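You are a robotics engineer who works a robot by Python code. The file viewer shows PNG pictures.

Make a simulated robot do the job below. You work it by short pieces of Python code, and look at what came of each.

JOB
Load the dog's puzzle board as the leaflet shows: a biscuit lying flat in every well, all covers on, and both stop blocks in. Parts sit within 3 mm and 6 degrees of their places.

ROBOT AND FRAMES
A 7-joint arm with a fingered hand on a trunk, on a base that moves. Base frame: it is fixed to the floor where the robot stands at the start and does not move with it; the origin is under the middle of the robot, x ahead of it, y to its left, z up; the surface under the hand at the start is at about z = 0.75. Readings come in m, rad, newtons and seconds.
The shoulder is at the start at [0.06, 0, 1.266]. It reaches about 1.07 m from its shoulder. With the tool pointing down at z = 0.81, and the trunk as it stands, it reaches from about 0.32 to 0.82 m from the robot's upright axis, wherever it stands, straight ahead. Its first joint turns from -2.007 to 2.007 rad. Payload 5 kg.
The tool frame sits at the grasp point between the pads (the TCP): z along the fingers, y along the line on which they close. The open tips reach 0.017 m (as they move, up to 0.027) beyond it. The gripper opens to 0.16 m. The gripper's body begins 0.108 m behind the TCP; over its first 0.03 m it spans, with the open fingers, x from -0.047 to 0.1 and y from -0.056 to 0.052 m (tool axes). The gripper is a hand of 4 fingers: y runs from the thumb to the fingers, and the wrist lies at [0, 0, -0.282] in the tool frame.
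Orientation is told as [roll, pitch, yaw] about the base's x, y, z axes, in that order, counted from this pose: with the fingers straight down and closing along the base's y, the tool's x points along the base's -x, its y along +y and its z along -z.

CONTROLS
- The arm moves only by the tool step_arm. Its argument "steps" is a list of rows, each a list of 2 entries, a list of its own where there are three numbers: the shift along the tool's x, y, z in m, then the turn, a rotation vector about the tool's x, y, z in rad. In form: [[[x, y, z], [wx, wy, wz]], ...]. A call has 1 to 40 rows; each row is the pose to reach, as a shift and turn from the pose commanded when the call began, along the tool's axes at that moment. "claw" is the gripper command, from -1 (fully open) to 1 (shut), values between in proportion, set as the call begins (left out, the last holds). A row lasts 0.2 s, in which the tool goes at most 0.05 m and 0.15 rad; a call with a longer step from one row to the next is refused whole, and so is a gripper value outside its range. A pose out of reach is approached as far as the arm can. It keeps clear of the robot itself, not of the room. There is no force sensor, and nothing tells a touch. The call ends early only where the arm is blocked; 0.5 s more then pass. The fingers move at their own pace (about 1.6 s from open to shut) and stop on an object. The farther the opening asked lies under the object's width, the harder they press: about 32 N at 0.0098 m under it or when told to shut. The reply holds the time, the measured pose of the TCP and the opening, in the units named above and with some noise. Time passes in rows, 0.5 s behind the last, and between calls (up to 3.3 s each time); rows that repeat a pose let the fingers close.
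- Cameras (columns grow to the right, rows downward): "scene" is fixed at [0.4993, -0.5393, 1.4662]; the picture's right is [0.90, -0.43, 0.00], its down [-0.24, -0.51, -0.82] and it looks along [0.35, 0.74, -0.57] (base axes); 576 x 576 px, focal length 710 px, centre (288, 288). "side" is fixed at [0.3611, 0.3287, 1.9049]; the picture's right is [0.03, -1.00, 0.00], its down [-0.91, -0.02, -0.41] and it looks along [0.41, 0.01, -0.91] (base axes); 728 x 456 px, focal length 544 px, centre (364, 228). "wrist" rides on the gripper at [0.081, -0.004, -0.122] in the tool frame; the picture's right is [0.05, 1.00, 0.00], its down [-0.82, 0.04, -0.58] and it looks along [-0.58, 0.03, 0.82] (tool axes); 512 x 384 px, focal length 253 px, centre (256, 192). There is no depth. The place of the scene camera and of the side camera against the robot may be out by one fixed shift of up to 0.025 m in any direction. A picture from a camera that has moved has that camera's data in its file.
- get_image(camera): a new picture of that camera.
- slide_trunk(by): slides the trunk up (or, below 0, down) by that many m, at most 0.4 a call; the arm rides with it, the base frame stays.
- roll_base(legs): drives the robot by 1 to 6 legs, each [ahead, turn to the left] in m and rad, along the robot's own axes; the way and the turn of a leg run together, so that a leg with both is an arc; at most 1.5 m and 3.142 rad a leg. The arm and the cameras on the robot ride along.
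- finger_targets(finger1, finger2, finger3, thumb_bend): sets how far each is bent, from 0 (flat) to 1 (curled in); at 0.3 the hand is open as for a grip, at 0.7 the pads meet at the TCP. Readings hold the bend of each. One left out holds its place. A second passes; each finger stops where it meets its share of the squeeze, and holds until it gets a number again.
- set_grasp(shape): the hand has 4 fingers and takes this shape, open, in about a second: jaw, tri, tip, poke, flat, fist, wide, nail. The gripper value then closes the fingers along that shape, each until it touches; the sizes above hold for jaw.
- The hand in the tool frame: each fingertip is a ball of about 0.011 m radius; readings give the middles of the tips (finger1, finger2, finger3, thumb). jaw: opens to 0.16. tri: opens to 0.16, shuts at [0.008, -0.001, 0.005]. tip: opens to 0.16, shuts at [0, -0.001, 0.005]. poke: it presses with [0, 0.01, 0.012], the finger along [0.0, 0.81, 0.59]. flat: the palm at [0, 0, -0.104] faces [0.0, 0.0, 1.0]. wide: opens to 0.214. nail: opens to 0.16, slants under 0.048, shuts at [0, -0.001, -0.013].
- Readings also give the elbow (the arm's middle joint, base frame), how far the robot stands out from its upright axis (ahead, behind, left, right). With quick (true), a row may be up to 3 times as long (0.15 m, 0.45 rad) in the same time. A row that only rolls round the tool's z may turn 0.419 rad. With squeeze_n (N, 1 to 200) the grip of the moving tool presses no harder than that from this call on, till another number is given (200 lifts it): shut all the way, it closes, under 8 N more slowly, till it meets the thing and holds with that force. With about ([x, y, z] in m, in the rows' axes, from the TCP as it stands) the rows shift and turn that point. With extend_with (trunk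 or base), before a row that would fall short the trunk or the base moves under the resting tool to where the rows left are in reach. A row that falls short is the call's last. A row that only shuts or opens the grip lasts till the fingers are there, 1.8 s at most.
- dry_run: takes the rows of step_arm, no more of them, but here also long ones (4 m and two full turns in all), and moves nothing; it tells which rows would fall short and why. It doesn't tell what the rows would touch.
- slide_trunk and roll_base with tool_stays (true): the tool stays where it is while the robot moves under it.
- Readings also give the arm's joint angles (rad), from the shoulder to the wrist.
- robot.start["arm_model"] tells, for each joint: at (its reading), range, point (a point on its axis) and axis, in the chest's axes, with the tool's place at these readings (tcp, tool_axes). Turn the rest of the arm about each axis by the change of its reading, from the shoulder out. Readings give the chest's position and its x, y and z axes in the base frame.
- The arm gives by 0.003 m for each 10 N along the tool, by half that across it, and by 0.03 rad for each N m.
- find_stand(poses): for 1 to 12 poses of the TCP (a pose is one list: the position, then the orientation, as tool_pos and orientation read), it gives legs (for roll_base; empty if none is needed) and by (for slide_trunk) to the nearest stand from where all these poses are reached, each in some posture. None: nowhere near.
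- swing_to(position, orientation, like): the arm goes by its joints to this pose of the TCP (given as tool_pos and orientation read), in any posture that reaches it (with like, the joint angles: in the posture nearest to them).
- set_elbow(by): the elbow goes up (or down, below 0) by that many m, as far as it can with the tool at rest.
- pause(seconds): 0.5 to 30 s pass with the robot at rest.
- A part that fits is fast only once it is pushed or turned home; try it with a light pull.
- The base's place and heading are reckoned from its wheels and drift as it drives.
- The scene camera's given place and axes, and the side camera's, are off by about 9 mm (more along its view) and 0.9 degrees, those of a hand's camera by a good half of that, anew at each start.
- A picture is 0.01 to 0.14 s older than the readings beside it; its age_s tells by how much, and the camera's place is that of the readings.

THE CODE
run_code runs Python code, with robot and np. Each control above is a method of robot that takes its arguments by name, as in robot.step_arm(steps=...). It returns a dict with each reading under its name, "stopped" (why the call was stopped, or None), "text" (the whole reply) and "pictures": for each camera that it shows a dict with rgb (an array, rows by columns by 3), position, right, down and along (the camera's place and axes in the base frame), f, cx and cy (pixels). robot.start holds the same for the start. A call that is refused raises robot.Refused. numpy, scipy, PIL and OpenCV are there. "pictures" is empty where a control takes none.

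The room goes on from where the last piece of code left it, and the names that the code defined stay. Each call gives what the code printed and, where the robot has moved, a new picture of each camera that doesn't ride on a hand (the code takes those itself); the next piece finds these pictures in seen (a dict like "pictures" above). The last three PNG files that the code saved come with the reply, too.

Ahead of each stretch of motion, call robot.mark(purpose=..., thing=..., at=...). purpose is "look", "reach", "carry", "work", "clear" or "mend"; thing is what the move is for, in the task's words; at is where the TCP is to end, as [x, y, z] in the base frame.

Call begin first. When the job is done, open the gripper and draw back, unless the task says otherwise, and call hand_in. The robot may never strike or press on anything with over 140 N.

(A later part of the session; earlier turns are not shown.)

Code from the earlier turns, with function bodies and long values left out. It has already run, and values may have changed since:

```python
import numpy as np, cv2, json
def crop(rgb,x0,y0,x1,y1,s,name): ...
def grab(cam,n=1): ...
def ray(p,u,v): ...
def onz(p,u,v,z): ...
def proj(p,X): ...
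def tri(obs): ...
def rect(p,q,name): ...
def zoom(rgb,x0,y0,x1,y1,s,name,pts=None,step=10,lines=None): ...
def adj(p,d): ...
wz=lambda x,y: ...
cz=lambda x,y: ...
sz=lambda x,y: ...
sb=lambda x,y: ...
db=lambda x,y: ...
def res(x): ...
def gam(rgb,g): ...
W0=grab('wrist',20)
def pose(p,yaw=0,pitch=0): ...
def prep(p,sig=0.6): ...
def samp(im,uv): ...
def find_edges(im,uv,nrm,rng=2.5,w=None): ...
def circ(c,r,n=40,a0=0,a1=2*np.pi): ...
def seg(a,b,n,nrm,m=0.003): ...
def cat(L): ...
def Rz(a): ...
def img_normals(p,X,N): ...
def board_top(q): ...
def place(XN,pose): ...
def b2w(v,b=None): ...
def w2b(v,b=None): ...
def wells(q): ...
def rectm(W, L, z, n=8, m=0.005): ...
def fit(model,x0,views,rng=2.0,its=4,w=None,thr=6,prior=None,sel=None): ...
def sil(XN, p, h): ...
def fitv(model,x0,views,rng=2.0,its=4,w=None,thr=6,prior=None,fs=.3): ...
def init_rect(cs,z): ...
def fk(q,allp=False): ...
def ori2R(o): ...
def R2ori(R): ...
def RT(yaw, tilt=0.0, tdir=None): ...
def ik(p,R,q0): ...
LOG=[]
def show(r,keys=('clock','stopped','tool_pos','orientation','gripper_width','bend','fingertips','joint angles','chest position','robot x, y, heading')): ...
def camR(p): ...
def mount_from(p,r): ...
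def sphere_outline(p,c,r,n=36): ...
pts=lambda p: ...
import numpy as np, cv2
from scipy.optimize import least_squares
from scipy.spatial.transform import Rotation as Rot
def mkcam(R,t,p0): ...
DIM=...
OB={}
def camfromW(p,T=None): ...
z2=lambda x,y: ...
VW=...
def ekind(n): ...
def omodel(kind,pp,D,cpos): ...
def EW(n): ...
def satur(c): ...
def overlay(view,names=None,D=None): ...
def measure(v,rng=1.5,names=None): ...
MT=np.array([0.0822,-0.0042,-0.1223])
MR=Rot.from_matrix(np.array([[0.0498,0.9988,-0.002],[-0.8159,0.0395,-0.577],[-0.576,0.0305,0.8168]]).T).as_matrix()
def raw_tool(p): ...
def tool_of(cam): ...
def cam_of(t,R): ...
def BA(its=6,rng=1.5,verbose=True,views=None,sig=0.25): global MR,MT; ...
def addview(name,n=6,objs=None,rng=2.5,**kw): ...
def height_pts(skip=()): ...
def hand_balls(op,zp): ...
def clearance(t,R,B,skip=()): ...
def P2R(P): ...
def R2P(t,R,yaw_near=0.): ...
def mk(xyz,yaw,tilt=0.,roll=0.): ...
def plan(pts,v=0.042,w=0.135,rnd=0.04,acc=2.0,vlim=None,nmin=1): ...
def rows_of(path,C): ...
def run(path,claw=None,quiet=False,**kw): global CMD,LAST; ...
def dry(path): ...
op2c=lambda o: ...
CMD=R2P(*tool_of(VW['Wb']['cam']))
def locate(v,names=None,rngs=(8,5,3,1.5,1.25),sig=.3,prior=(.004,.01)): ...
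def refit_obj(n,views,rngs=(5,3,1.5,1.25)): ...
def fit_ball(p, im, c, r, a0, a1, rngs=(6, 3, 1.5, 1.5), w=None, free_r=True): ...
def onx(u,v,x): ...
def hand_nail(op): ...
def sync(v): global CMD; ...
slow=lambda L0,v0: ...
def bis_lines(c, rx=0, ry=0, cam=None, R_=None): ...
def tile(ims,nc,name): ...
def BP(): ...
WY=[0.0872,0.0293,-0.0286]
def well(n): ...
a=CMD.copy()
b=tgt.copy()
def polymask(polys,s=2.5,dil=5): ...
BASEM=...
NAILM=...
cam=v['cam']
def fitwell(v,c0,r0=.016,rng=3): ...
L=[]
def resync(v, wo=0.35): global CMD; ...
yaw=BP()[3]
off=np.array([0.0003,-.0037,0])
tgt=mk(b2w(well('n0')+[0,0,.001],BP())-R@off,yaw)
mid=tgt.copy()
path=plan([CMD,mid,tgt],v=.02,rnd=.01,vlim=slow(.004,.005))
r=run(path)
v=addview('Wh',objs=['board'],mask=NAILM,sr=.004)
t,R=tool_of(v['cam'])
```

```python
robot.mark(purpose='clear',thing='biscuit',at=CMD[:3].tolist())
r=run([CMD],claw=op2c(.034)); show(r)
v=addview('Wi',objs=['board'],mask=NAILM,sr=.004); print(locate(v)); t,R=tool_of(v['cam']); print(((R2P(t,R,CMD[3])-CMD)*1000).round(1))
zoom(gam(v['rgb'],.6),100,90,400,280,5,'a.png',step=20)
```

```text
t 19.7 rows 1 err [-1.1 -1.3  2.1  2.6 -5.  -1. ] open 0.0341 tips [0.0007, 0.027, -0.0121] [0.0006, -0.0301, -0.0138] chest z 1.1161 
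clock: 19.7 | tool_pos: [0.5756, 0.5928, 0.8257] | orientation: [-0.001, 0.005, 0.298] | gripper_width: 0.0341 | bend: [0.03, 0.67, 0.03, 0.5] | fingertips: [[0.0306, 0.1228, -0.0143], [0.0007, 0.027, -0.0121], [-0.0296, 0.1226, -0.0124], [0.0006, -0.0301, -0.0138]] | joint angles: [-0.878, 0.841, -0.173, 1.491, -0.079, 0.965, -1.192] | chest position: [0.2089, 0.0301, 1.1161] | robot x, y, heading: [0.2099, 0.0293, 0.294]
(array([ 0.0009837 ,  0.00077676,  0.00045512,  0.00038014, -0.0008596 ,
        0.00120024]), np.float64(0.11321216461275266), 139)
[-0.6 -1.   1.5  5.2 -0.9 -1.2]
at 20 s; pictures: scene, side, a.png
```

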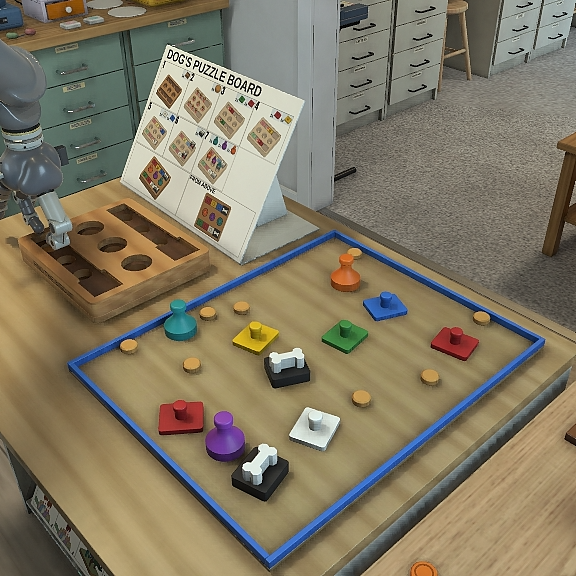

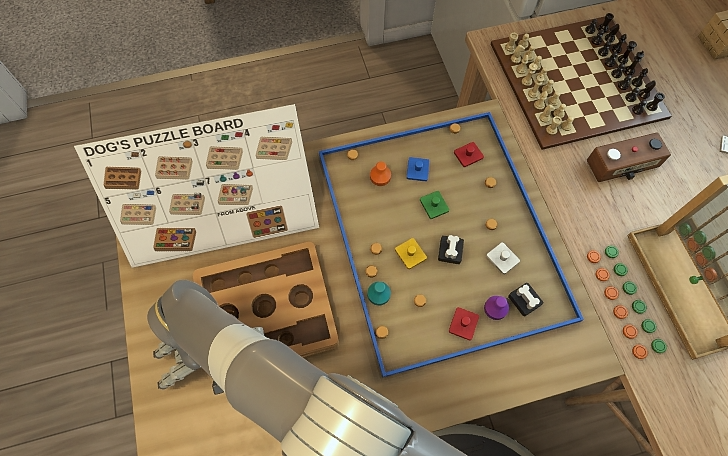

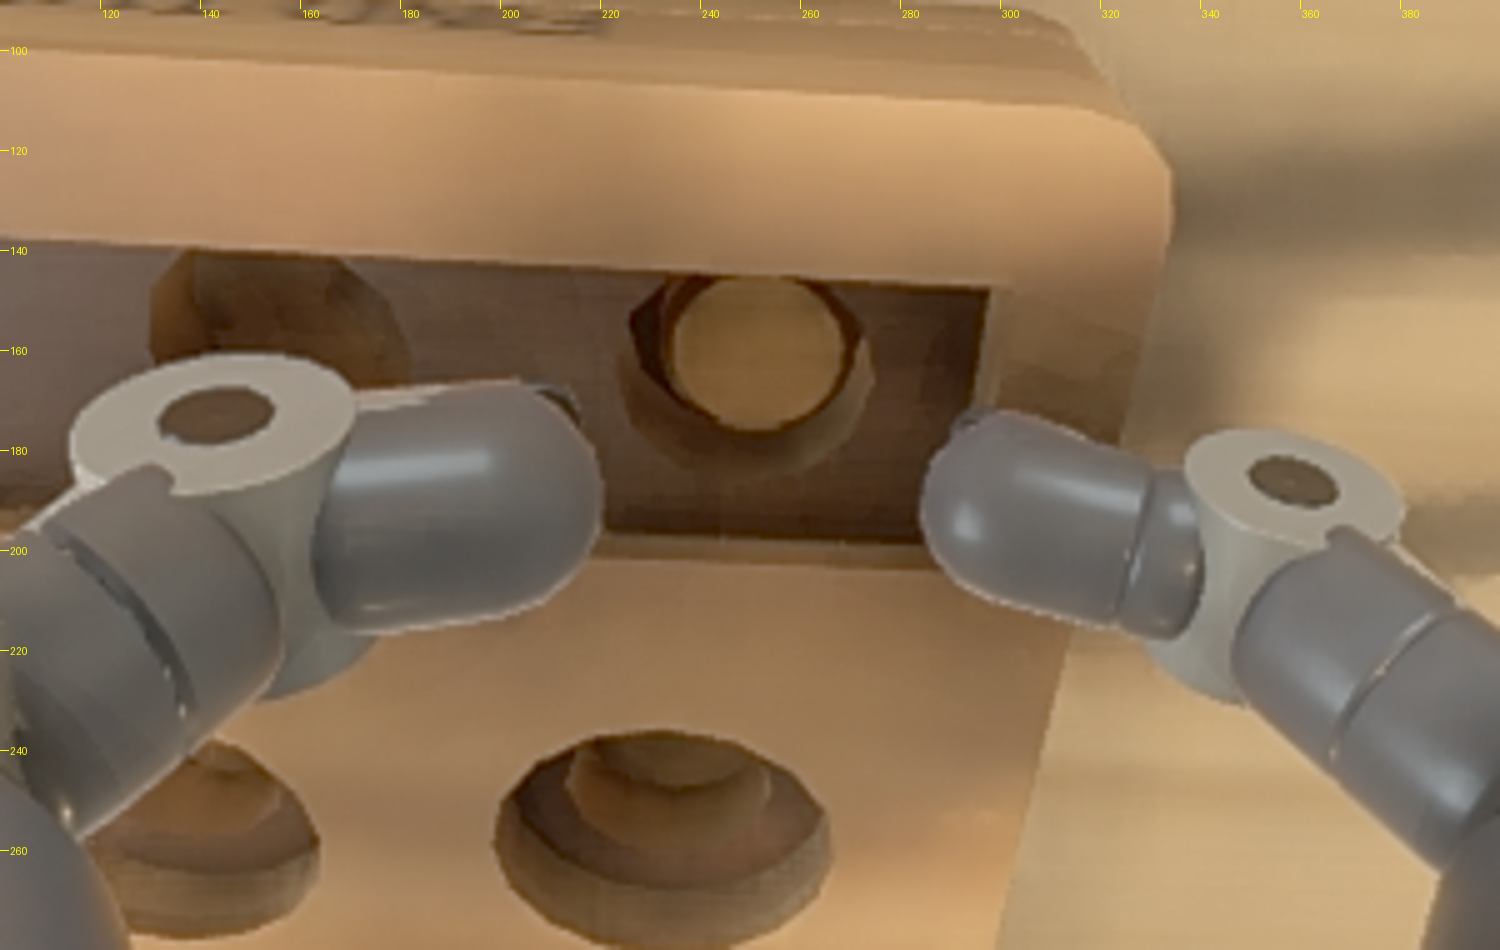

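```python
VW['Wh']['sp']=.001;VW['Wi']['sp']=.001
def hand_tip(op,curl=True):
    B=[]; d=op/2
    B+=[([0,.0105+d,.006],.0105),([0,-.0125-d,.004],.0125)]
    for x in(-.005,.005): B+=[([x,.022+d,-.020],.012),([x,-.025-d,-.022],.014),([x,.036+d,-.056],.014),([x,-.042-d,-.058],.017)]
    for x in(-.03,.03):
        B+=[([x,.1245,-.014],.011),([x,.112,-.036],.014),([x,.092,-.062],.016)]
        if curl: B+=[([x,.113,-.005],.011),([x,.1015,.002],.011),([x,.096,-.024],.014),([x,.082,-.056],.016)]
    return B
for n in('b8','b4','b3','b6','b7','b9'):
    p=OB[n]['p']; out=[]
    for yaw in np.arange(1.4,-3.3,-.15):
        c=clearance(np.array([p[0],p[1],DIM['zt']+.0165]),RT(yaw),hand_tip(.036),(n,)); out.append('%.2f:%d'%(yaw,c[0]*1000))
    print(n,p[:2].round(4),' '.join(out))
```

```text
b8 [0.7048 0.2019] 1.40:3 1.25:4 1.10:-4 0.95:-4 0.80:0 0.65:0 0.50:-4 0.35:-9 0.20:-9 0.05:-8 -0.10:-6 -0.25:-9 -0.40:-9 -0.55:-8 -0.70:-4 -0.85:-2 -1.00:-6 -1.15:-9 -1.30:-2 -1.45:-2 -1.60:-8 -1.75:-9 -1.90:-8 -2.05:-5 -2.20:-5 -2.35:-10 -2.50:-7 -2.65:0 -2.80:11 -2.95:2 -3.10:-2 -3.25:-9
b4 [0.8895 0.0367] 1.40:-2 1.25:1 1.10:-8 0.95:-8 0.80:-9 0.65:-10 0.50:-9 0.35:-9 0.20:-8 0.05:-8 -0.10:-6 -0.25:1 -0.40:5 -0.55:-6 -0.70:-2 -0.85:6 -1.00:6 -1.15:-1 -1.30:-4 -1.45:-4 -1.60:6 -1.75:-3 -1.90:-3 -2.05:-3 -2.20:-7 -2.35:-7 -2.50:-7 -2.65:-7 -2.80:-7 -2.95:-7 -3.10:-7 -3.25:-7
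b3 [0.9982 0.0314] 1.40:-2 1.25:-4 1.10:-3 0.95:7 0.80:5 0.65:0 0.50:6 0.35:6 0.20:0 0.05:6 -0.10:7 -0.25:11 -0.40:0 -0.55:-2 -0.70:-3 -0.85:-2 -1.00:-2 -1.15:-2 -1.30:-4 -1.45:-2 -1.60:-7 -1.75:-5 -1.90:4 -2.05:0 -2.20:-7 -2.35:-3 -2.50:6 -2.65:14 -2.80:20 -2.95:18 -3.10:11 -3.25:1
b6 [0.822  0.2981] 1.40:-12 1.25:-8 1.10:-8 0.95:-7 0.80:0 0.65:-3 0.50:-3 0.35:-2 0.20:-2 0.05:-3 -0.10:-2 -0.25:-3 -0.40:-7 -0.55:0 -0.70:0 -0.85:-5 -1.00:-7 -1.15:4 -1.30:5 -1.45:2 -1.60:1 -1.75:0 -1.90:1 -2.05:2 -2.20:6 -2.35:10 -2.50:9 -2.65:5 -2.80:0 -2.95:-2 -3.10:-2 -3.25:2
b7 [0.7681 0.3075] 1.40:-3 1.25:-7 1.10:-5 0.95:-5 0.80:-5 0.65:-5 0.50:-5 0.35:-5 0.20:-5 0.05:-5 -0.10:-5 -0.25:-5 -0.40:-4 -0.55:-5 -0.70:-6 -0.85:-8 -1.00:-9 -1.15:-9 -1.30:-9 -1.45:-10 -1.60:-9 -1.75:-6 -1.90:-2 -2.05:-1 -2.20:-3 -2.35:-9 -2.50:-7 -2.65:-8 -2.80:-9 -2.95:-9 -3.10:-8 -3.25:-7
b9 [0.6342 0.2827] 1.40:-5 1.25:-8 1.10:-7 0.95:-8 0.80:-8 0.65:-8 0.50:-8 0.35:-9 0.20:-9 0.05:-8 -0.10:-8 -0.25:-9 -0.40:-9 -0.55:-7 -0.70:-8 -0.85:-6 -1.00:-6 -1.15:-8 -1.30:-8 -1.45:-4 -1.60:-8 -1.75:-8 -1.90:-10 -2.05:-9 -2.20:-11 -2.35:-9 -2.50:-7 -2.65:-6 -2.80:-5 -2.95:-5 -3.10:-6 -3.25:-8
at 20 s; pictures: none, as the robot has not moved
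```

```python
a=CMD.copy(); a[2]+=.04; b=a.copy(); b[2]=.895; b[:2]+=np.array([.03,-.04]); b[3]-=.04
robot.mark(purpose='clear',thing='biscuit',at=b[:3].tolist())
r=run(plan([CMD,a,b],rnd=.03))
p=OB['b3']['p']; yaw=-.25; tgt=mk([p[0],p[1],DIM['zt']+.0165+.04],yaw)
robot.mark(purpose='reach',thing='biscuit',at=tgt[:3].tolist())
r=robot.set_grasp(shape='tip'); LAST=r; show(r)
b=tgt.copy(); b[2]=.895; b[:2]-=(tgt-CMD)[:2]*.06; b[3]+=.03
path=plan([CMD,b,tgt],rnd=.05); print(len(path),dry(path))
r=run(path,claw=op2c(.036)); show(r)
v=addview('Wj',objs=['tray','b3','b4','redF','white','green','blue','b2'],sr=.004,sp=.001); print(locate(v)); t,R=tool_of(v['cam']); print(((R2P(t,R,CMD[3])-CMD)*1000).round(1))
zoom(v['rgb'],0,0,512,384,2.5,'a.png',pts=overlay(v),step=50)
Sj=grab('scene',4); zoom(Sj['rgb'],340,230,520,410,6,'b.png',step=50)
```

```text
t 21.1 rows 4 err [-0.7  0.9  0.1  3.6 -2.  -1. ] open 0.0344 tips [0.0007, 0.027, -0.0121] [0.0006, -0.0301, -0.0138] chest z 1.1161 
clock: 22.0 | tool_pos: [0.606, 0.555, 0.8951] | orientation: [-0.002, 0.002, 0.259] | gripper_width: 0.1589 | bend: [0.02, 0.3, 0.01, 0.32] | fingertips: [[0.03, 0.1232, -0.0134], [-0.0001, 0.0898, 0.0072], [-0.03, 0.1246, -0.0146], [0.0004, -0.0899, 0.0054]] | joint angles: [-0.82, 0.696, -0.194, 1.546, -0.133, 1.072, -1.25] | chest position: [0.2089, 0.03, 1.1162] | robot x, y, heading: [0.2099, 0.0293, 0.294]
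18 every row is in reach
fingertips at the last pose, as now bent (base frame): [[0.997, 0.159, 0.86], [1.017, 0.119, 0.839], [1.055, 0.146, 0.861], [0.973, -0.055, 0.842]]
t 26.8 rows 18 err [-5.8  1.1  1.6 -2.  -2.  -4. ] open 0.036 tips [0.0002, 0.0277, 0.0069] [-0.0002, -0.0305, 0.004] chest z 1.1174 
clock: 26.8 | tool_pos: [0.9924, 0.0325, 0.8448] | orientation: [-0.004, 0.002, -0.252] | gripper_width: 0.036 | bend: [0.01, 0.61, 0.01, 0.61] | fingertips: [[0.0298, 0.125, -0.0152], [0.0002, 0.0277, 0.0069], [-0.03, 0.1246, -0.0146], [-0.0002, -0.0305, 0.004]] | joint angles: [0.159, 1.1, -0.339, 0.955, -0.051, 1.34, -1.862] | chest position: [0.2078, 0.0308, 1.1174] | robot x, y, heading: [0.2099, 0.0293, 0.294]
(array([ 2.74999965e-04,  2.42740087e-05, -5.64074570e-04, -3.61937441e-04,
       -2.33146394e-04,  1.36513017e-03]), np.float64(0.15921028739331916), 121)
[-4.  -0.3  2.3  1.5 -1.4 -6.9]
at 27 s; pictures: scene, side, a.png, b.png
```

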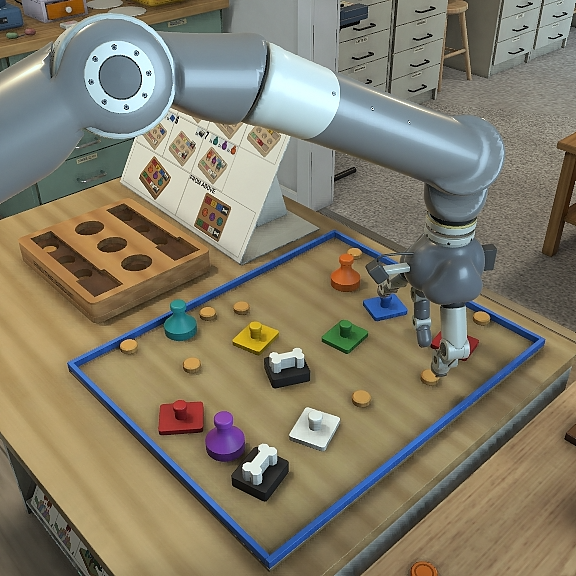

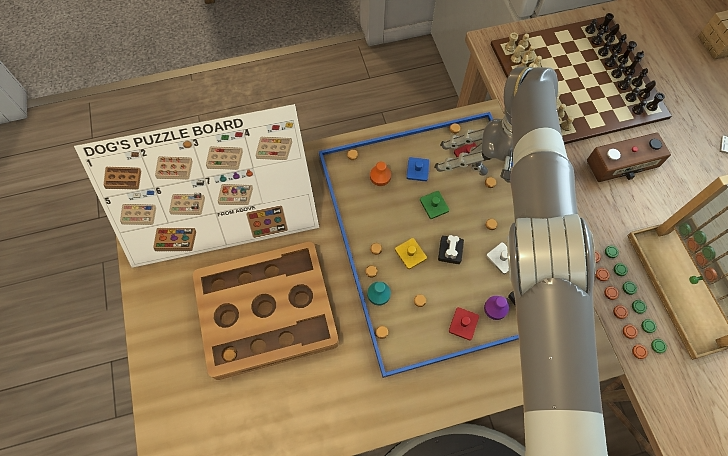

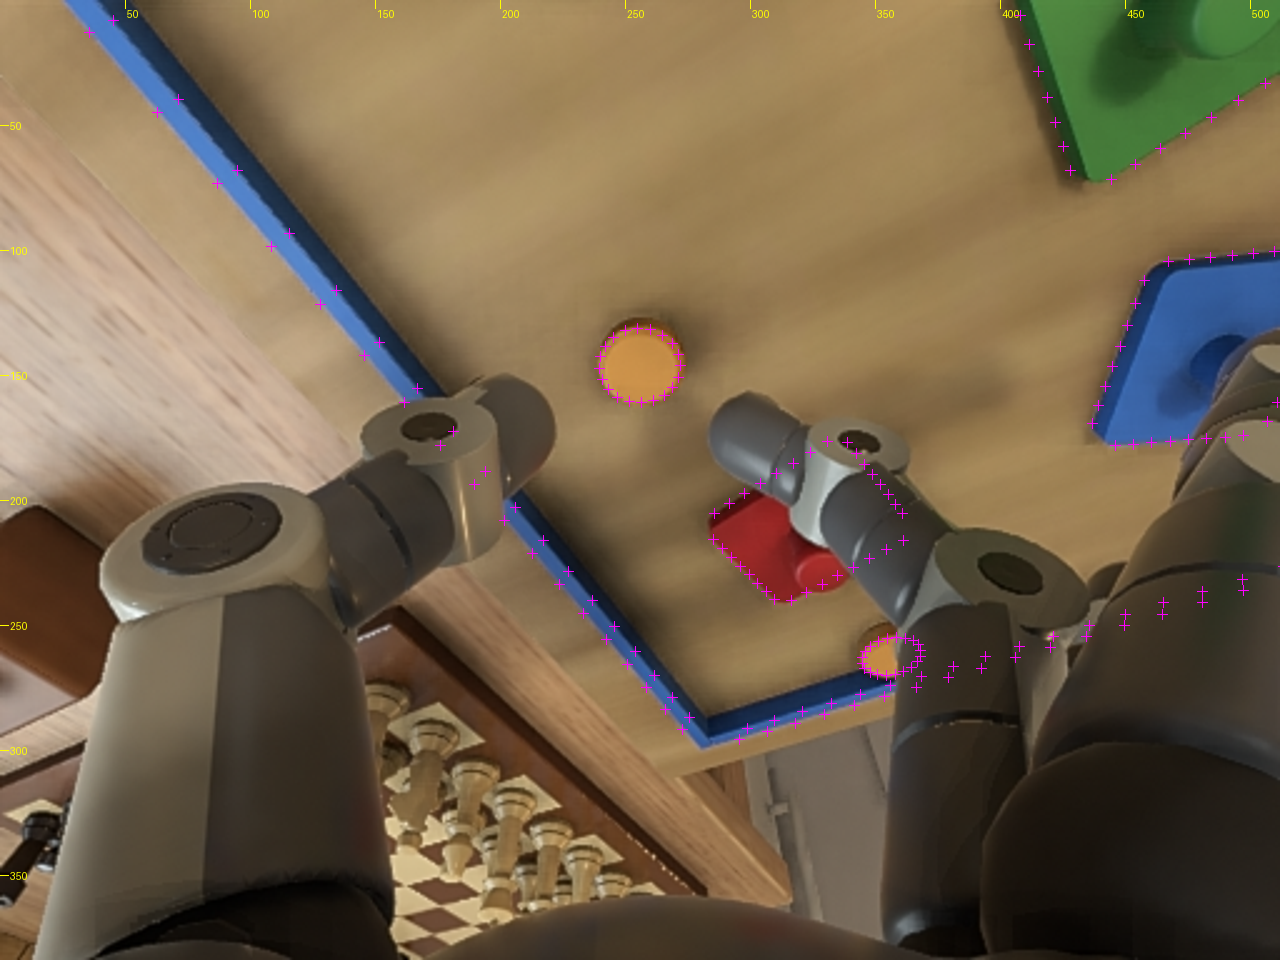

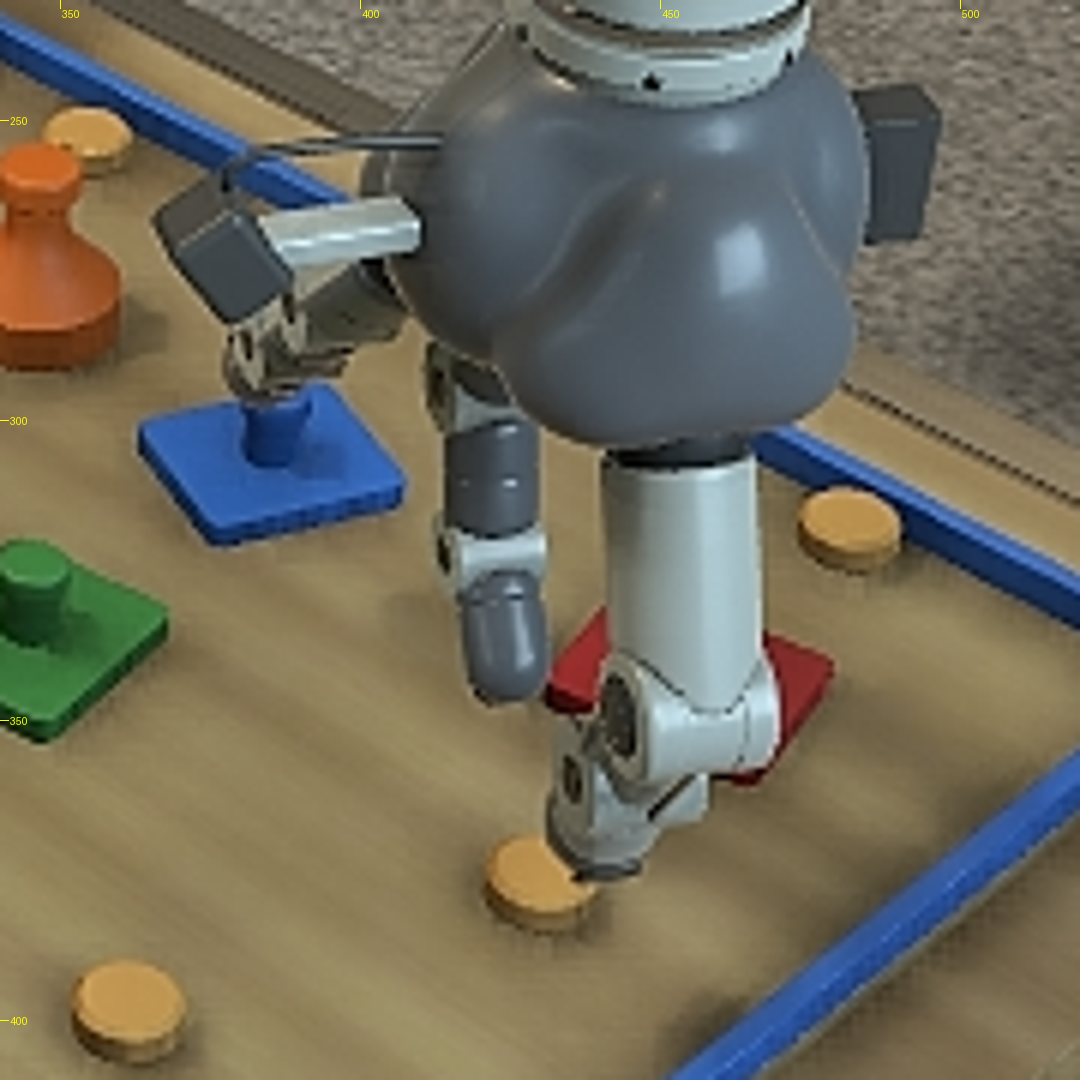

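```python
TIPM=polymask(BASEM+[[(300,500),(355,440),(380,400),(450,390),(500,368),(545,390),(560,440),(520,500),(500,560),(420,580),(350,640),(300,640)],[(705,440),(720,400),(755,388),(810,420),(870,415),(912,450),(940,520),(1030,530),(1100,570),(1100,700),(900,940),(880,930),(890,620),(820,550),(780,510),(730,485)]])
VW['Wj']['mask']=TIPM
BA(6,2.0)
def T_(P): M=np.eye(4); M[:3,:3]=P2R(P); M[:3,3]=P[:3]; return M
import re
def parse(txt):
    g=lambda k:json.loads(re.search(k+r': (\[.*\])',txt).group(1)); return np.array(g('tool_pos')),ori2R(g('orientation'))
starts=[np.array([7.28907012e-01,-4.25979288e-02,9.29871398e-01,2.96874315e-01,7.26527059e-04,-8.96394318e-04])]+[l[0][-1].copy() for l in LOG[:-1]]
starts[1]+=np.array([-0.4,0,0.2,-3.9,-5.6,-0.2])/1000; starts[4]+=np.array([0.4,0.7,-1.1,9,6.9,0.7])/1000; starts[5]+=np.array([8,.8,.1,-9.6*.8,1.9*.8,6.8*.8])/1000
CH=[]; T=np.eye(4)
for s_,l in zip(starts,LOG): T=T@np.linalg.inv(T_(s_))@T_(l[0][-1]); CH.append((T,parse(l[1])))
def chainfit(show_=True,last=12):
    def f(x,w=True):
        T0=T_(x); r=[]
        for T,(t,R) in CH[-last:]:
            M=T0@T; r.append(np.r_[(t-M[:3,3])/(.001 if w else 1),Rot.from_matrix(R@M[:3,:3].T).as_rotvec()/(.005 if w else 1)])
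        return np.concatenate(r)
    s=least_squares(f,starts[0],loss='soft_l1')
    if show_: print((s.x-starts[0])*1000); print((f(s.x,False).reshape(-1,6)*1000).round(1))
    return T_(s.x)
T0=chainfit(); M=T0@CH[-1][0]; print('true cmd - CMD',((R2P(M[:3,3],M[:3,:3],CMD[3])-CMD)*1000).round(1))
camT=mkcam(MR,MT,W0)
for nm,uv,x in(('th dist',(172,171),.0145),('th mid',(84.5,211),.016),('f dist',(343.5,177),.012),('f mid',(404,229),.013)):
    print(nm,onx(*uv,x).round(4))
```

```text
edge {'S0': 0.1, 'D0': 0.11, 'Wa': 0.14, 'W0': 0.18, 'Wb': 0.13, 'Wc': 0.12, 'Wd': 0.11, 'We': 0.08, 'Wf': 0.08, 'Wg': 0.12, 'Wh': 0.1, 'Wi': 0.11, 'Wj': 0.16}
{'sW': 50.3, 'sL': 58.0, 'sH': 6.9, 'kH': 26.3, 'kR': 8.8, 'bW': 50.0, 'bL': 56.0, 'bH': 15.5, 'cR': 24.6, 'cH': 14.4, 'ckH': 52.6, 'ckR': 11.5, 'iR': 12.2, 'iH': 9.0, 'zt': 786.8, 'tW': 550.4, 'tL': 439.6, 'tw': 6.7, 'tH': 11.6, 'rs': 25.6, 'sp': 77.9, 'co': 76.0, 'hn': 19.8, 'hw': 26.1, 'y0': -117.2, 'y1': 116.2, 'yw': -57.5, 'BH': 35.8} zt sd 0.58
mount [-3.9  0.9 -2.9] [-2.5 -1.8 -1.8] sd [0.4 0.4 0.5 1.4 1.4 1.5]
Wa [ 0.4 -0.2 -0.2 -2.3  0.7  0.4]
W0 [0.3 0.7 1.  1.3 0.3 3.6]
Wb [-0.2 -0.1 -0.1 -1.2 -0.4 -0.1]
Wc [-0.2 -0.1  0.8  0.7  1.3 -1.6]
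Wd [ 1.9  0.1  1.9 -0.4  0.4  0.4]
We [-0.9  0.1  0.1 -0.6  1.3  0.4]
Wf [-0.6  0.3 -0.1  0.7 -0.4  0.6]
Wg [-1.2 -0.  -0.8  8.3  0.9 -7. ]
Wh [ 0.7  0.4  0.5  0.6 -1.1  1.2]
Wi [ 0.3  0.3  0.4  0.5 -0.9  1.1]
Wj [ 0.1  0.3 -0.5 -0.2  0.1  1.1]
[ 0.62068429 -0.10274878 -1.06000168 -3.59375524 -2.10017121  1.11618654]
[[-0.9 -0.3  0.5  4.5 -0.3 -2.4]
 [-1.3 -0.2 -0.6  0.6  1.9  5.7]
 [ 1.5 -0.3  3.7  3.7 -4.7  7.7]
 [-0.4  1.2  0.5  1.3  1.1  5.7]
 [ 0.7 -0.4 -0.8 -0.2  0.1  1.3]
 [-0.2 -0.2 -0.1  1.9  1.2  3.6]
 [ 1.  -1.2  0.9  1.9  1.2  3.6]
 [ 1.2  0.7 -1.2  2.9 -1.6  4.6]
 [-3.2  1.4 -0.6  1.  -0.4 -1. ]]
true cmd - CMD [-2.6 -0.4  2.2 -1.  -2.1 -5. ]
th dist [ 0.0145 -0.0398 -0.0204]
th mid [ 0.016  -0.0625 -0.0535]
f dist [ 0.012   0.0455 -0.0152]
f mid [ 0.013   0.0578 -0.0538]
at 27 s; pictures: none, as the robot has not moved
```

```python
def hand_tip(op,curl=True):
    B=[]; d=(op-.036)/2
    B+=[([0,.0277+d,.0065],.0105),([0,-.0305-d,.004],.0125)]
    for x in(-.005,.005): B+=[([x,.0455+d,-.0152],.011),([x,-.040-d,-.0204],.0135),([x,.058+d,-.054],.014),([x,-.0625-d,-.0535],.016)]
    for x in(-.03,.03):
        B+=[([x,.1245,-.0145],.011),([x,.112,-.036],.014),([x,.092,-.062],.016)]
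        if curl: B+=[([x,.113,-.005],.011),([x,.1015,.002],.011),([x,.096,-.024],.014),([x,.082,-.056],.016)]
    return B
CMD=R2P(M[:3,3],M[:3,:3],CMD[3])
def run(path,claw=None,quiet=False,**kw):
    global CMD,LAST
    path=np.atleast_2d(path); assert len(path)<=40,len(path)
    if claw is not None: kw['claw']=float(claw)
    r=robot.step_arm(steps=rows_of(path,CMD),**kw); LAST=r; LOG.append((path,r['text']))
    CH.append((CH[-1][0]@np.linalg.inv(T_(CMD))@T_(path[-1]),parse(r['text']))); CMD=path[-1].copy()
    m=R2P(np.array(r['tool_pos']),ori2R(r['orientation']),CMD[3])
    if not quiet: print('t %.1f rows %d'%(r['clock'],len(path)),'err',((m-CMD)*1000).round(1),'open',r['gripper_width'],'tips',r['fingertips'][1],r['fingertips'][3],'bend',r['bend'],'STOPPED: '+str(r['stopped']) if r['stopped'] else '')
    if r['stopped']: print(r['text']); raise RuntimeError('stopped')
    return r
def bias(v): return R2P(*tool_of(v['cam']),CMD[3])-CMD
bz=bias(VW['Wj']); print((bz*1000).round(1))
p=OB['b3']['p']; yaw=-.25; R=RT(yaw); tgt=mk(np.array([p[0],p[1],DIM['zt']+.0162])+R@[0,.0005,0],yaw)
print(clearance(tgt[:3],R,hand_tip(.036),('b3',)))
tgt[:3]-=bz[:3]*.8; mid=tgt.copy(); mid[2]+=.018
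robot.mark(purpose='reach',thing='biscuit',at=tgt[:3].tolist())
r=run(plan([CMD,mid,tgt],v=.02,rnd=.01,vlim=slow(.004,.004)))
v=addview('Wk',objs=['tray','b3','redF','green','blue'],mask=TIPM,sr=.004,sp=.001); print(locate(v)); print((bias(v)*1000).round(1)); t,R=tool_of(v['cam']); print('biscuit in tool',R.T@(np.r_[p[:2],DIM['zt']]-t))
zoom(v['rgb'],130,110,400,260,5,'a.png',pts=overlay(v),step=20)
```

```text
[-1.6  0.2  0.1  2.2  0.4 -1.7]
(np.float64(0.011465351416639645), np.str_('redF'))
t 27.9 rows 4 err [-0.8  0.6  2.1  0.  -0.  -1. ] open 0.036 tips [0.0002, 0.0277, 0.0069] [-0.0002, -0.0305, 0.004] bend [0.01, 0.61, 0.01, 0.61] 
(array([-0.00034261,  0.00042638,  0.00093362, -0.00082319,  0.00228047,
        0.00084574]), np.float64(0.13261864718473115), 78)
[-1.   0.3  2.1  0.7 -2.8 -2. ]
biscuit in tool [ 0.00020867 -0.00067144  0.01823049]
at 28 s; pictures: scene, side, a.png
```

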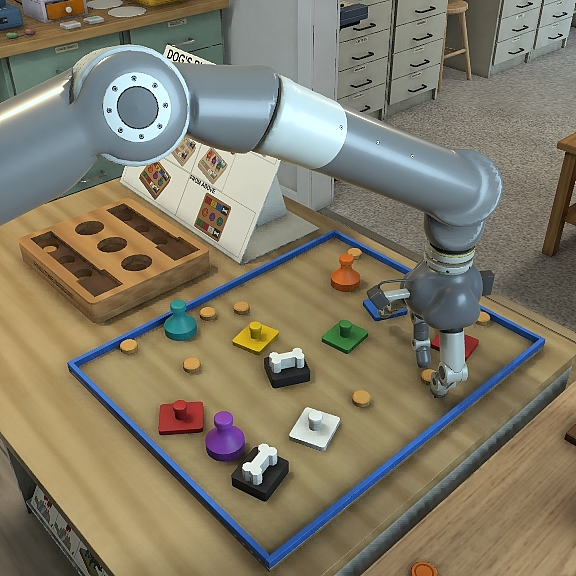

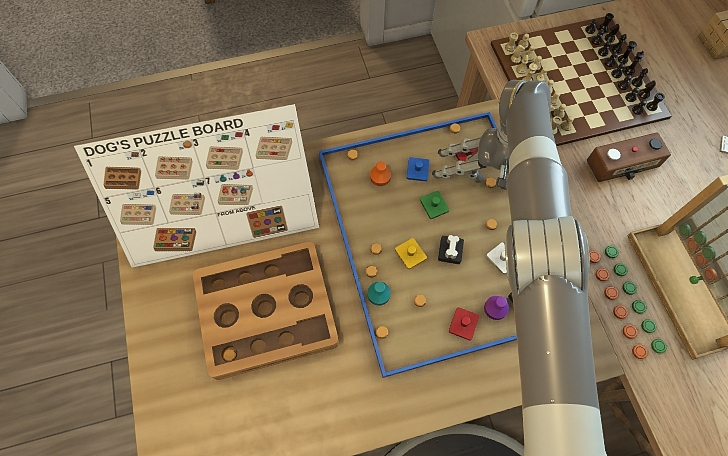

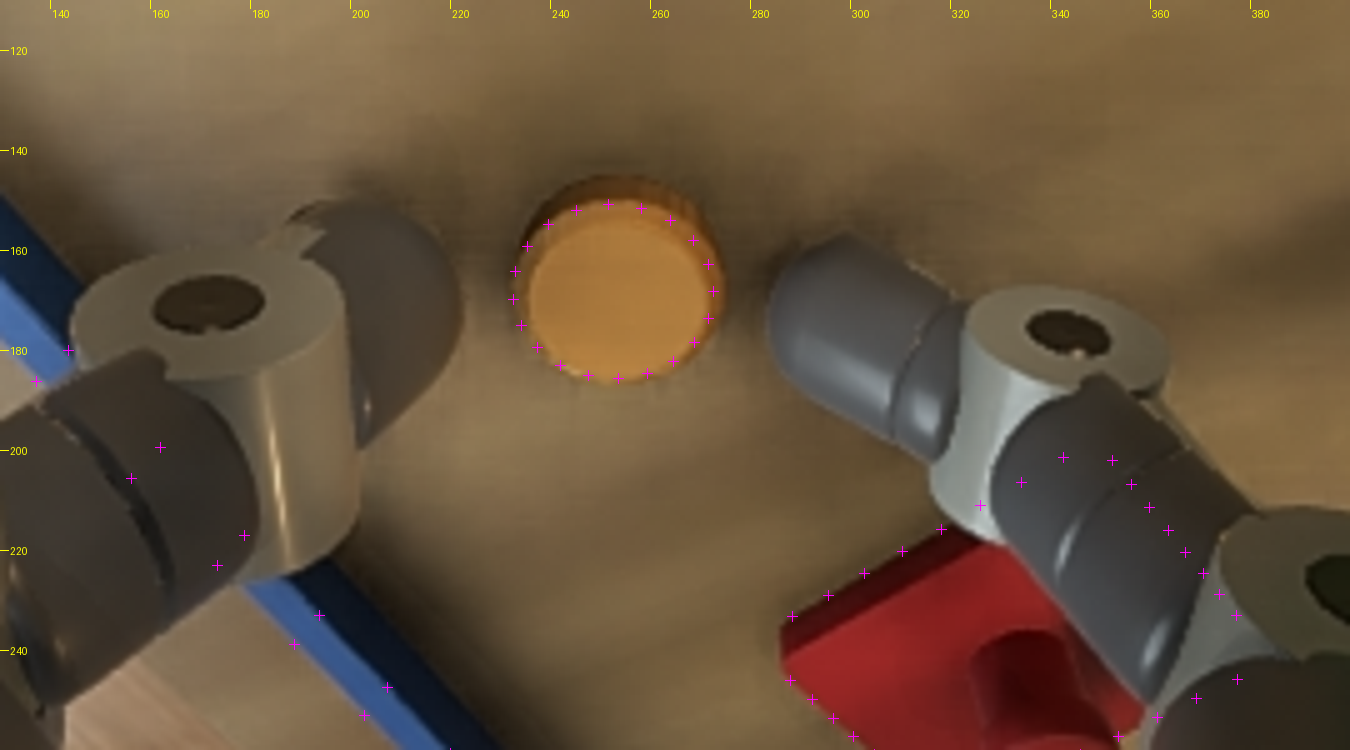

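```python
r=run([CMD],claw=1,squeeze_n=4); print(r['fingertips'])
v=addview('Wl',objs=['tray','redF','green','blue'],mask=TIPM,sr=.005,sp=.002); print(locate(v)); print((bias(v)*1000).round(1))
i1=zoom(gam(v['rgb'],.8),190,130,320,220,5,None,step=20)
tgt=CMD.copy(); tgt[2]+=.045
robot.mark(purpose='carry',thing='biscuit',at=tgt[:3].tolist())
r=run(np.array([CMD+[0,0,dz_,0,0,0] for dz_ in(.006,.014,.024,.036,.045)])); print(r['fingertips'])
v=addview('Wm',objs=['tray','redF','green','blue'],mask=TIPM,sr=.005,sp=.002); print(locate(v)); print((bias(v)*1000).round(1))
i2=zoom(gam(v['rgb'],.8),190,130,320,220,5,None,step=20); tile([i1,i2],2,'a.png')
zoom(v['rgb'],0,0,512,384,2,'b.png',step=50)
```

```text
t 28.6 rows 1 err [-1.3  0.2  0.7 -2.  -2.  -5. ] open 0.0232 tips [-0.0001, 0.0206, 0.0057] [-0.0003, -0.0262, 0.0041] bend [0.01, 0.65, 0.01, 0.64] 
[[0.0298, 0.125, -0.0152], [-0.0001, 0.0206, 0.0057], [-0.03, 0.1246, -0.0146], [-0.0003, -0.0262, 0.0041]]
(array([-0.00205369, -0.0018186 ,  0.00235751,  0.01433196,  0.00697597,
       -0.00102883]), np.float64(0.1481186171738347), 62)
[ -3.2  -0.5   4.3  -1.9 -11.    7.4]
t 30.1 rows 5 err [-1.4 -0.6  2.2 -2.  -3.   2. ] open 0.0 tips [-0.0001, 0.0092, 0.0074] [0.0001, -0.014, 0.004] bend [0.04, 0.7, 0.04, 0.69] 
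[[0.0297, 0.1208, -0.0115], [-0.0001, 0.0092, 0.0074], [-0.03, 0.1198, -0.0105], [0.0001, -0.014, 0.004]]
(array([-0.00311817, -0.00709303,  0.0029219 ,  0.03165002,  0.0044558 ,
        0.00378605]), np.float64(0.13744325721179446), 61)
[ -4.1  -3.3   4.3   4.9 -12.   29.8]
at 30 s; pictures: scene, side, a.png, b.png
```

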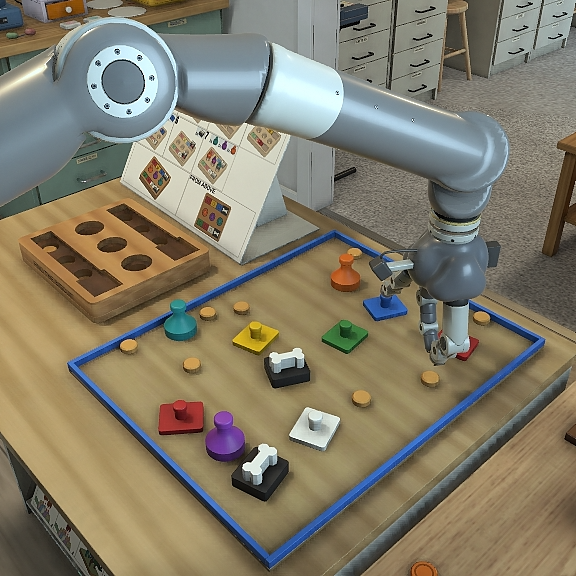

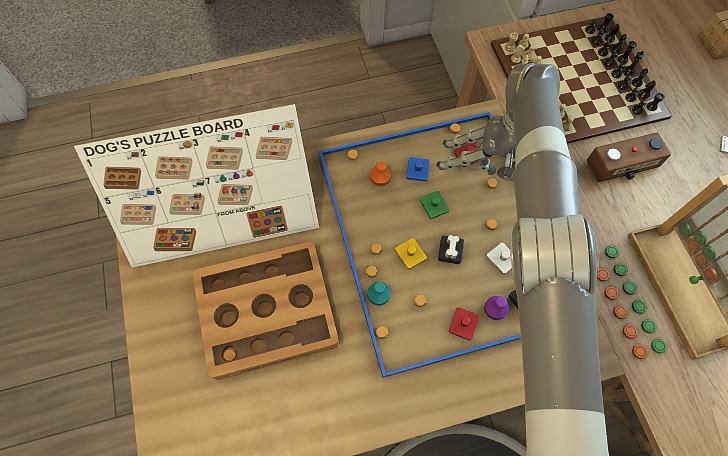

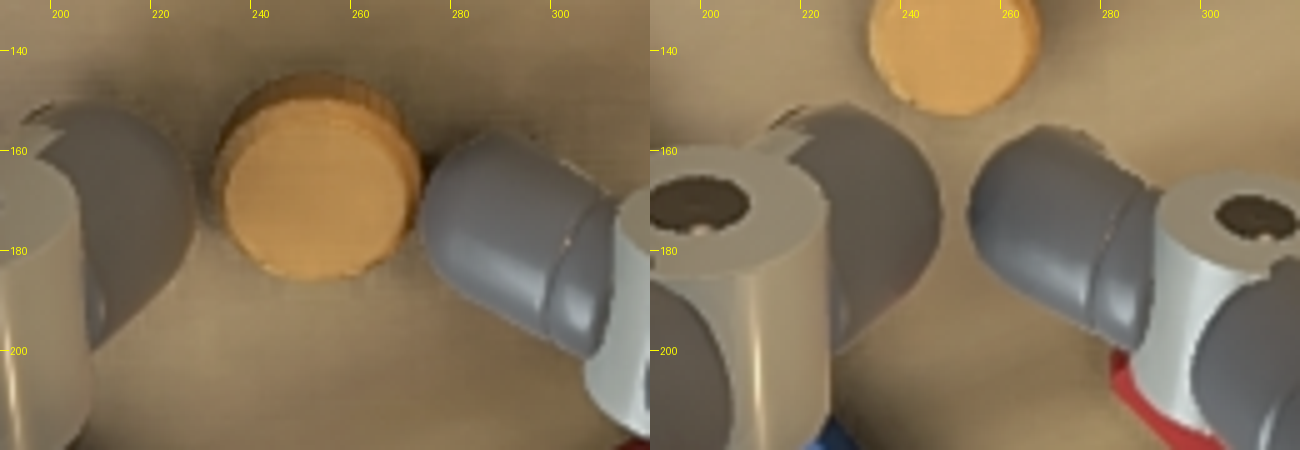

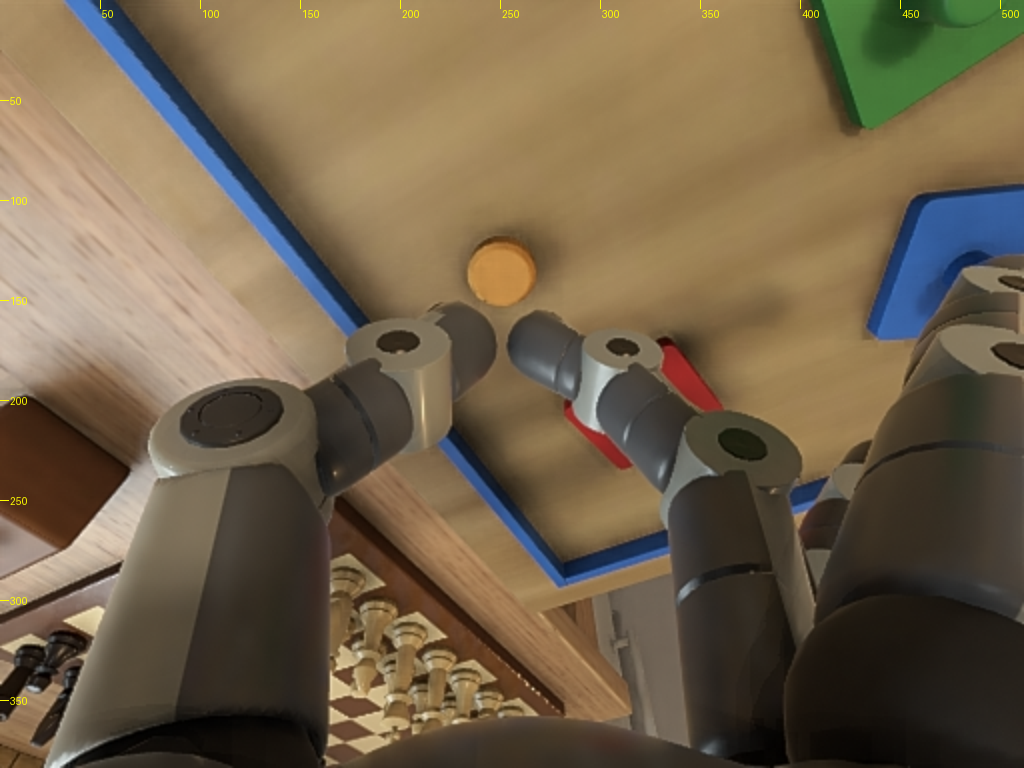

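```python
for k in('Wl','Wm'): VW[k]['cam']=cam_of(*raw_tool(VW[k]['raw']))
vm=VW.pop('Wm'); vl=VW.pop('Wl')
print(locate(vm,['tray','blue','green'],rngs=(3,1.5,1.25),prior=(.0015,.001))); print((bias(vm)*1000).round(1))
OB['b3b']=dict(kind='bis',p=OB['b3']['p'].copy()); OB['b3']['gone']=True
print(refit_obj('b3b',[vm]),OB['b3b']['p'],OB['b3']['p'])
zoom(gam(vm['rgb'],.8),200,0,512,200,4.5,'a.png',pts=overlay(vm,['tray','blue','green','b3b']),step=20)
zoom(gam(VW['Wb']['rgb'],.8),290,235,400,335,10,'b.png',pts=overlay(VW['Wb'],['blue','green']),step=20)
```

```text
(array([-5.38735290e-04, -2.29124108e-04,  2.15028546e-04,  2.51043170e-05,
        1.65186148e-03, -3.83934885e-05]), np.float64(0.1358195548822566), 61)
[-1.2 -0.7  2.2  0.9 -1.5 -0.1]
(np.float64(0.1419000581905789), 20) [ 0.99604078  0.02869387 -0.00385609] [ 9.97931824e-01  3.16302130e-02 -6.22666664e-04]
at 30 s; pictures: a.png, b.png
```

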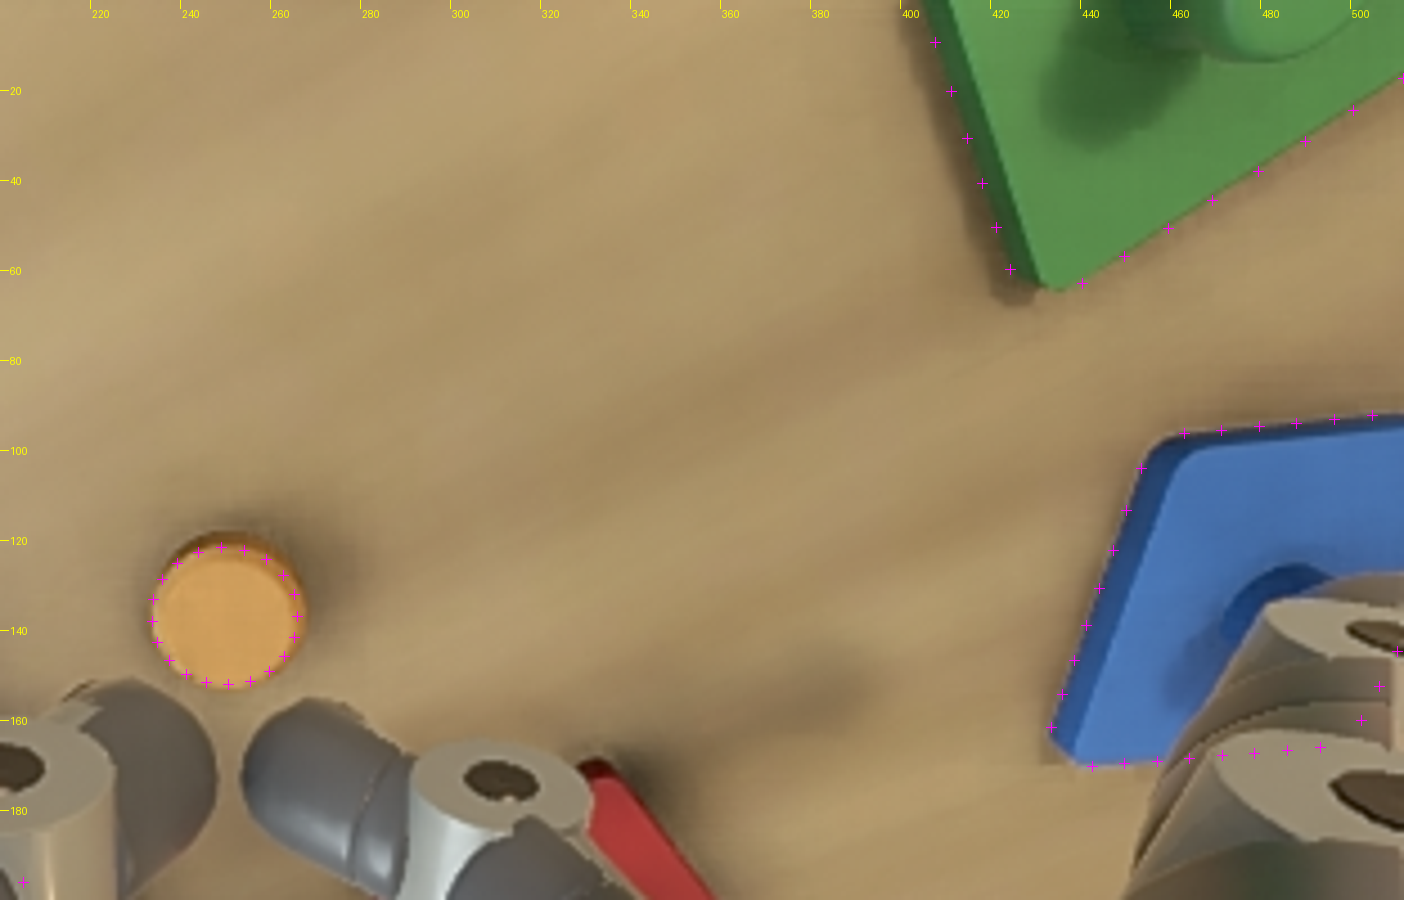

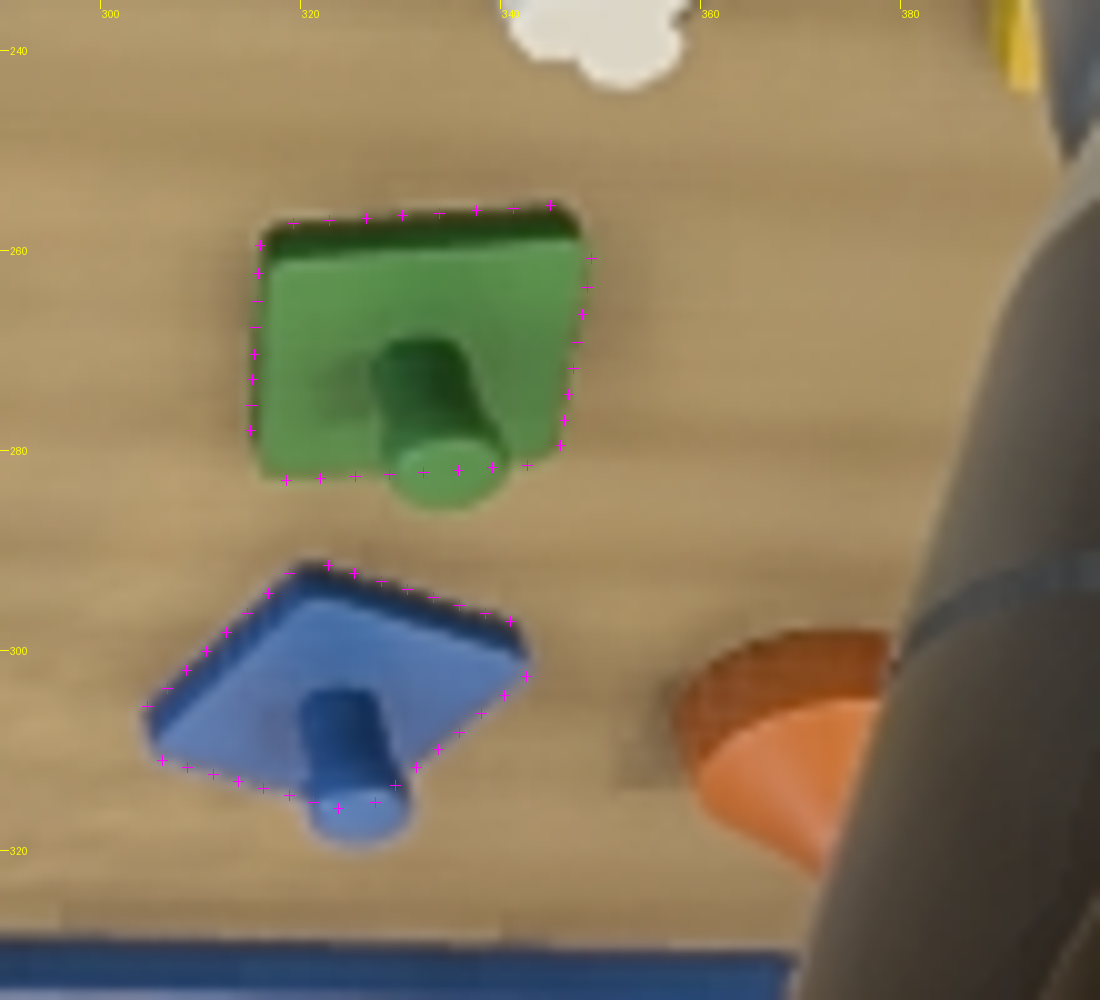

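```python
p=OB['b3b']['p']; yaw=-.25; R=RT(yaw); tgt=mk(np.array([p[0],p[1],DIM['zt']+.0168])+R@[0,.001,0],yaw)
tgt[:3]-=np.array([-.0012,-.0002,.002]); mid=tgt.copy(); mid[2]+=.02
robot.mark(purpose='mend',thing='biscuit',at=tgt[:3].tolist())
path=plan([CMD,mid,tgt],v=.012,rnd=.01,vlim=slow(.004,.004)); print(path[:,2]-DIM['zt'])
r=run(path,claw=op2c(.036))
def look(name,objs,mask=None,keep=False,prior=(.002,.002),rngs=(5,3,1.5,1.25),n=5):
    v=addview(name,n=n,objs=objs,mask=mask,sr=.004,sp=.001)
    d,e,k=locate(v,rngs=rngs,prior=prior); print(name,'fit',(d*1000).round(1),round(e,2),k,'bias',(bias(v)*1000).round(1))
    if not keep: VW.pop(name)
    return v
v=look('Wn',['tray','b3b','redF','blue'],TIPM); t,R=tool_of(v['cam']); print('biscuit in tool',R.T@(np.r_[p[:2],DIM['zt']]-t))
i1=zoom(gam(v['rgb'],.8),190,130,320,220,5,None,step=20)
r=run([CMD],claw=1,squeeze_n=10); print(r['fingertips'])
v=look('Wo',['tray','redF','blue'],TIPM)
i2=zoom(gam(v['rgb'],.8),190,130,320,220,5,None,step=20); tile([i1,i2],2,'a.png')
```

```text
[0.05652878 0.04697272 0.03638899 0.02576942 0.01801588 0.0148    ]
t 31.8 rows 6 err [-1.3  0.8  3.  -4.  -1.   0. ] open 0.0355 tips [-0.0003, 0.0273, 0.0064] [0.0005, -0.0308, 0.0033] bend [0.01, 0.61, 0.05, 0.61] 
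Wn fit [-0.8  0.2  0.1  0.7 -0.9  2. ] 0.13 70 bias [-1.3 -0.2  3.5  0.4 -0.2 -2.2]
biscuit in tool [-9.63296577e-05 -9.47920961e-04  1.82609303e-02]
t 32.5 rows 1 err [ 0.4 -1.5  3.5 -3.   2.  -3. ] open 0.0231 tips [-0.0004, 0.0213, 0.0057] [-0.0001, -0.0257, 0.0039] bend [0.01, 0.65, 0.05, 0.64] 
[[0.0295, 0.1247, -0.015], [-0.0004, 0.0213, 0.0057], [-0.0301, 0.1187, -0.0101], [-0.0001, -0.0257, 0.0039]]
Wo fit [ 0.4 -0.6  0.8  0.4 -0.7  1.4] 0.09 55 bias [-1.4 -1.   4.  -0.9 -0.5 -5.3]
at 33 s; pictures: scene, side, a.png
```

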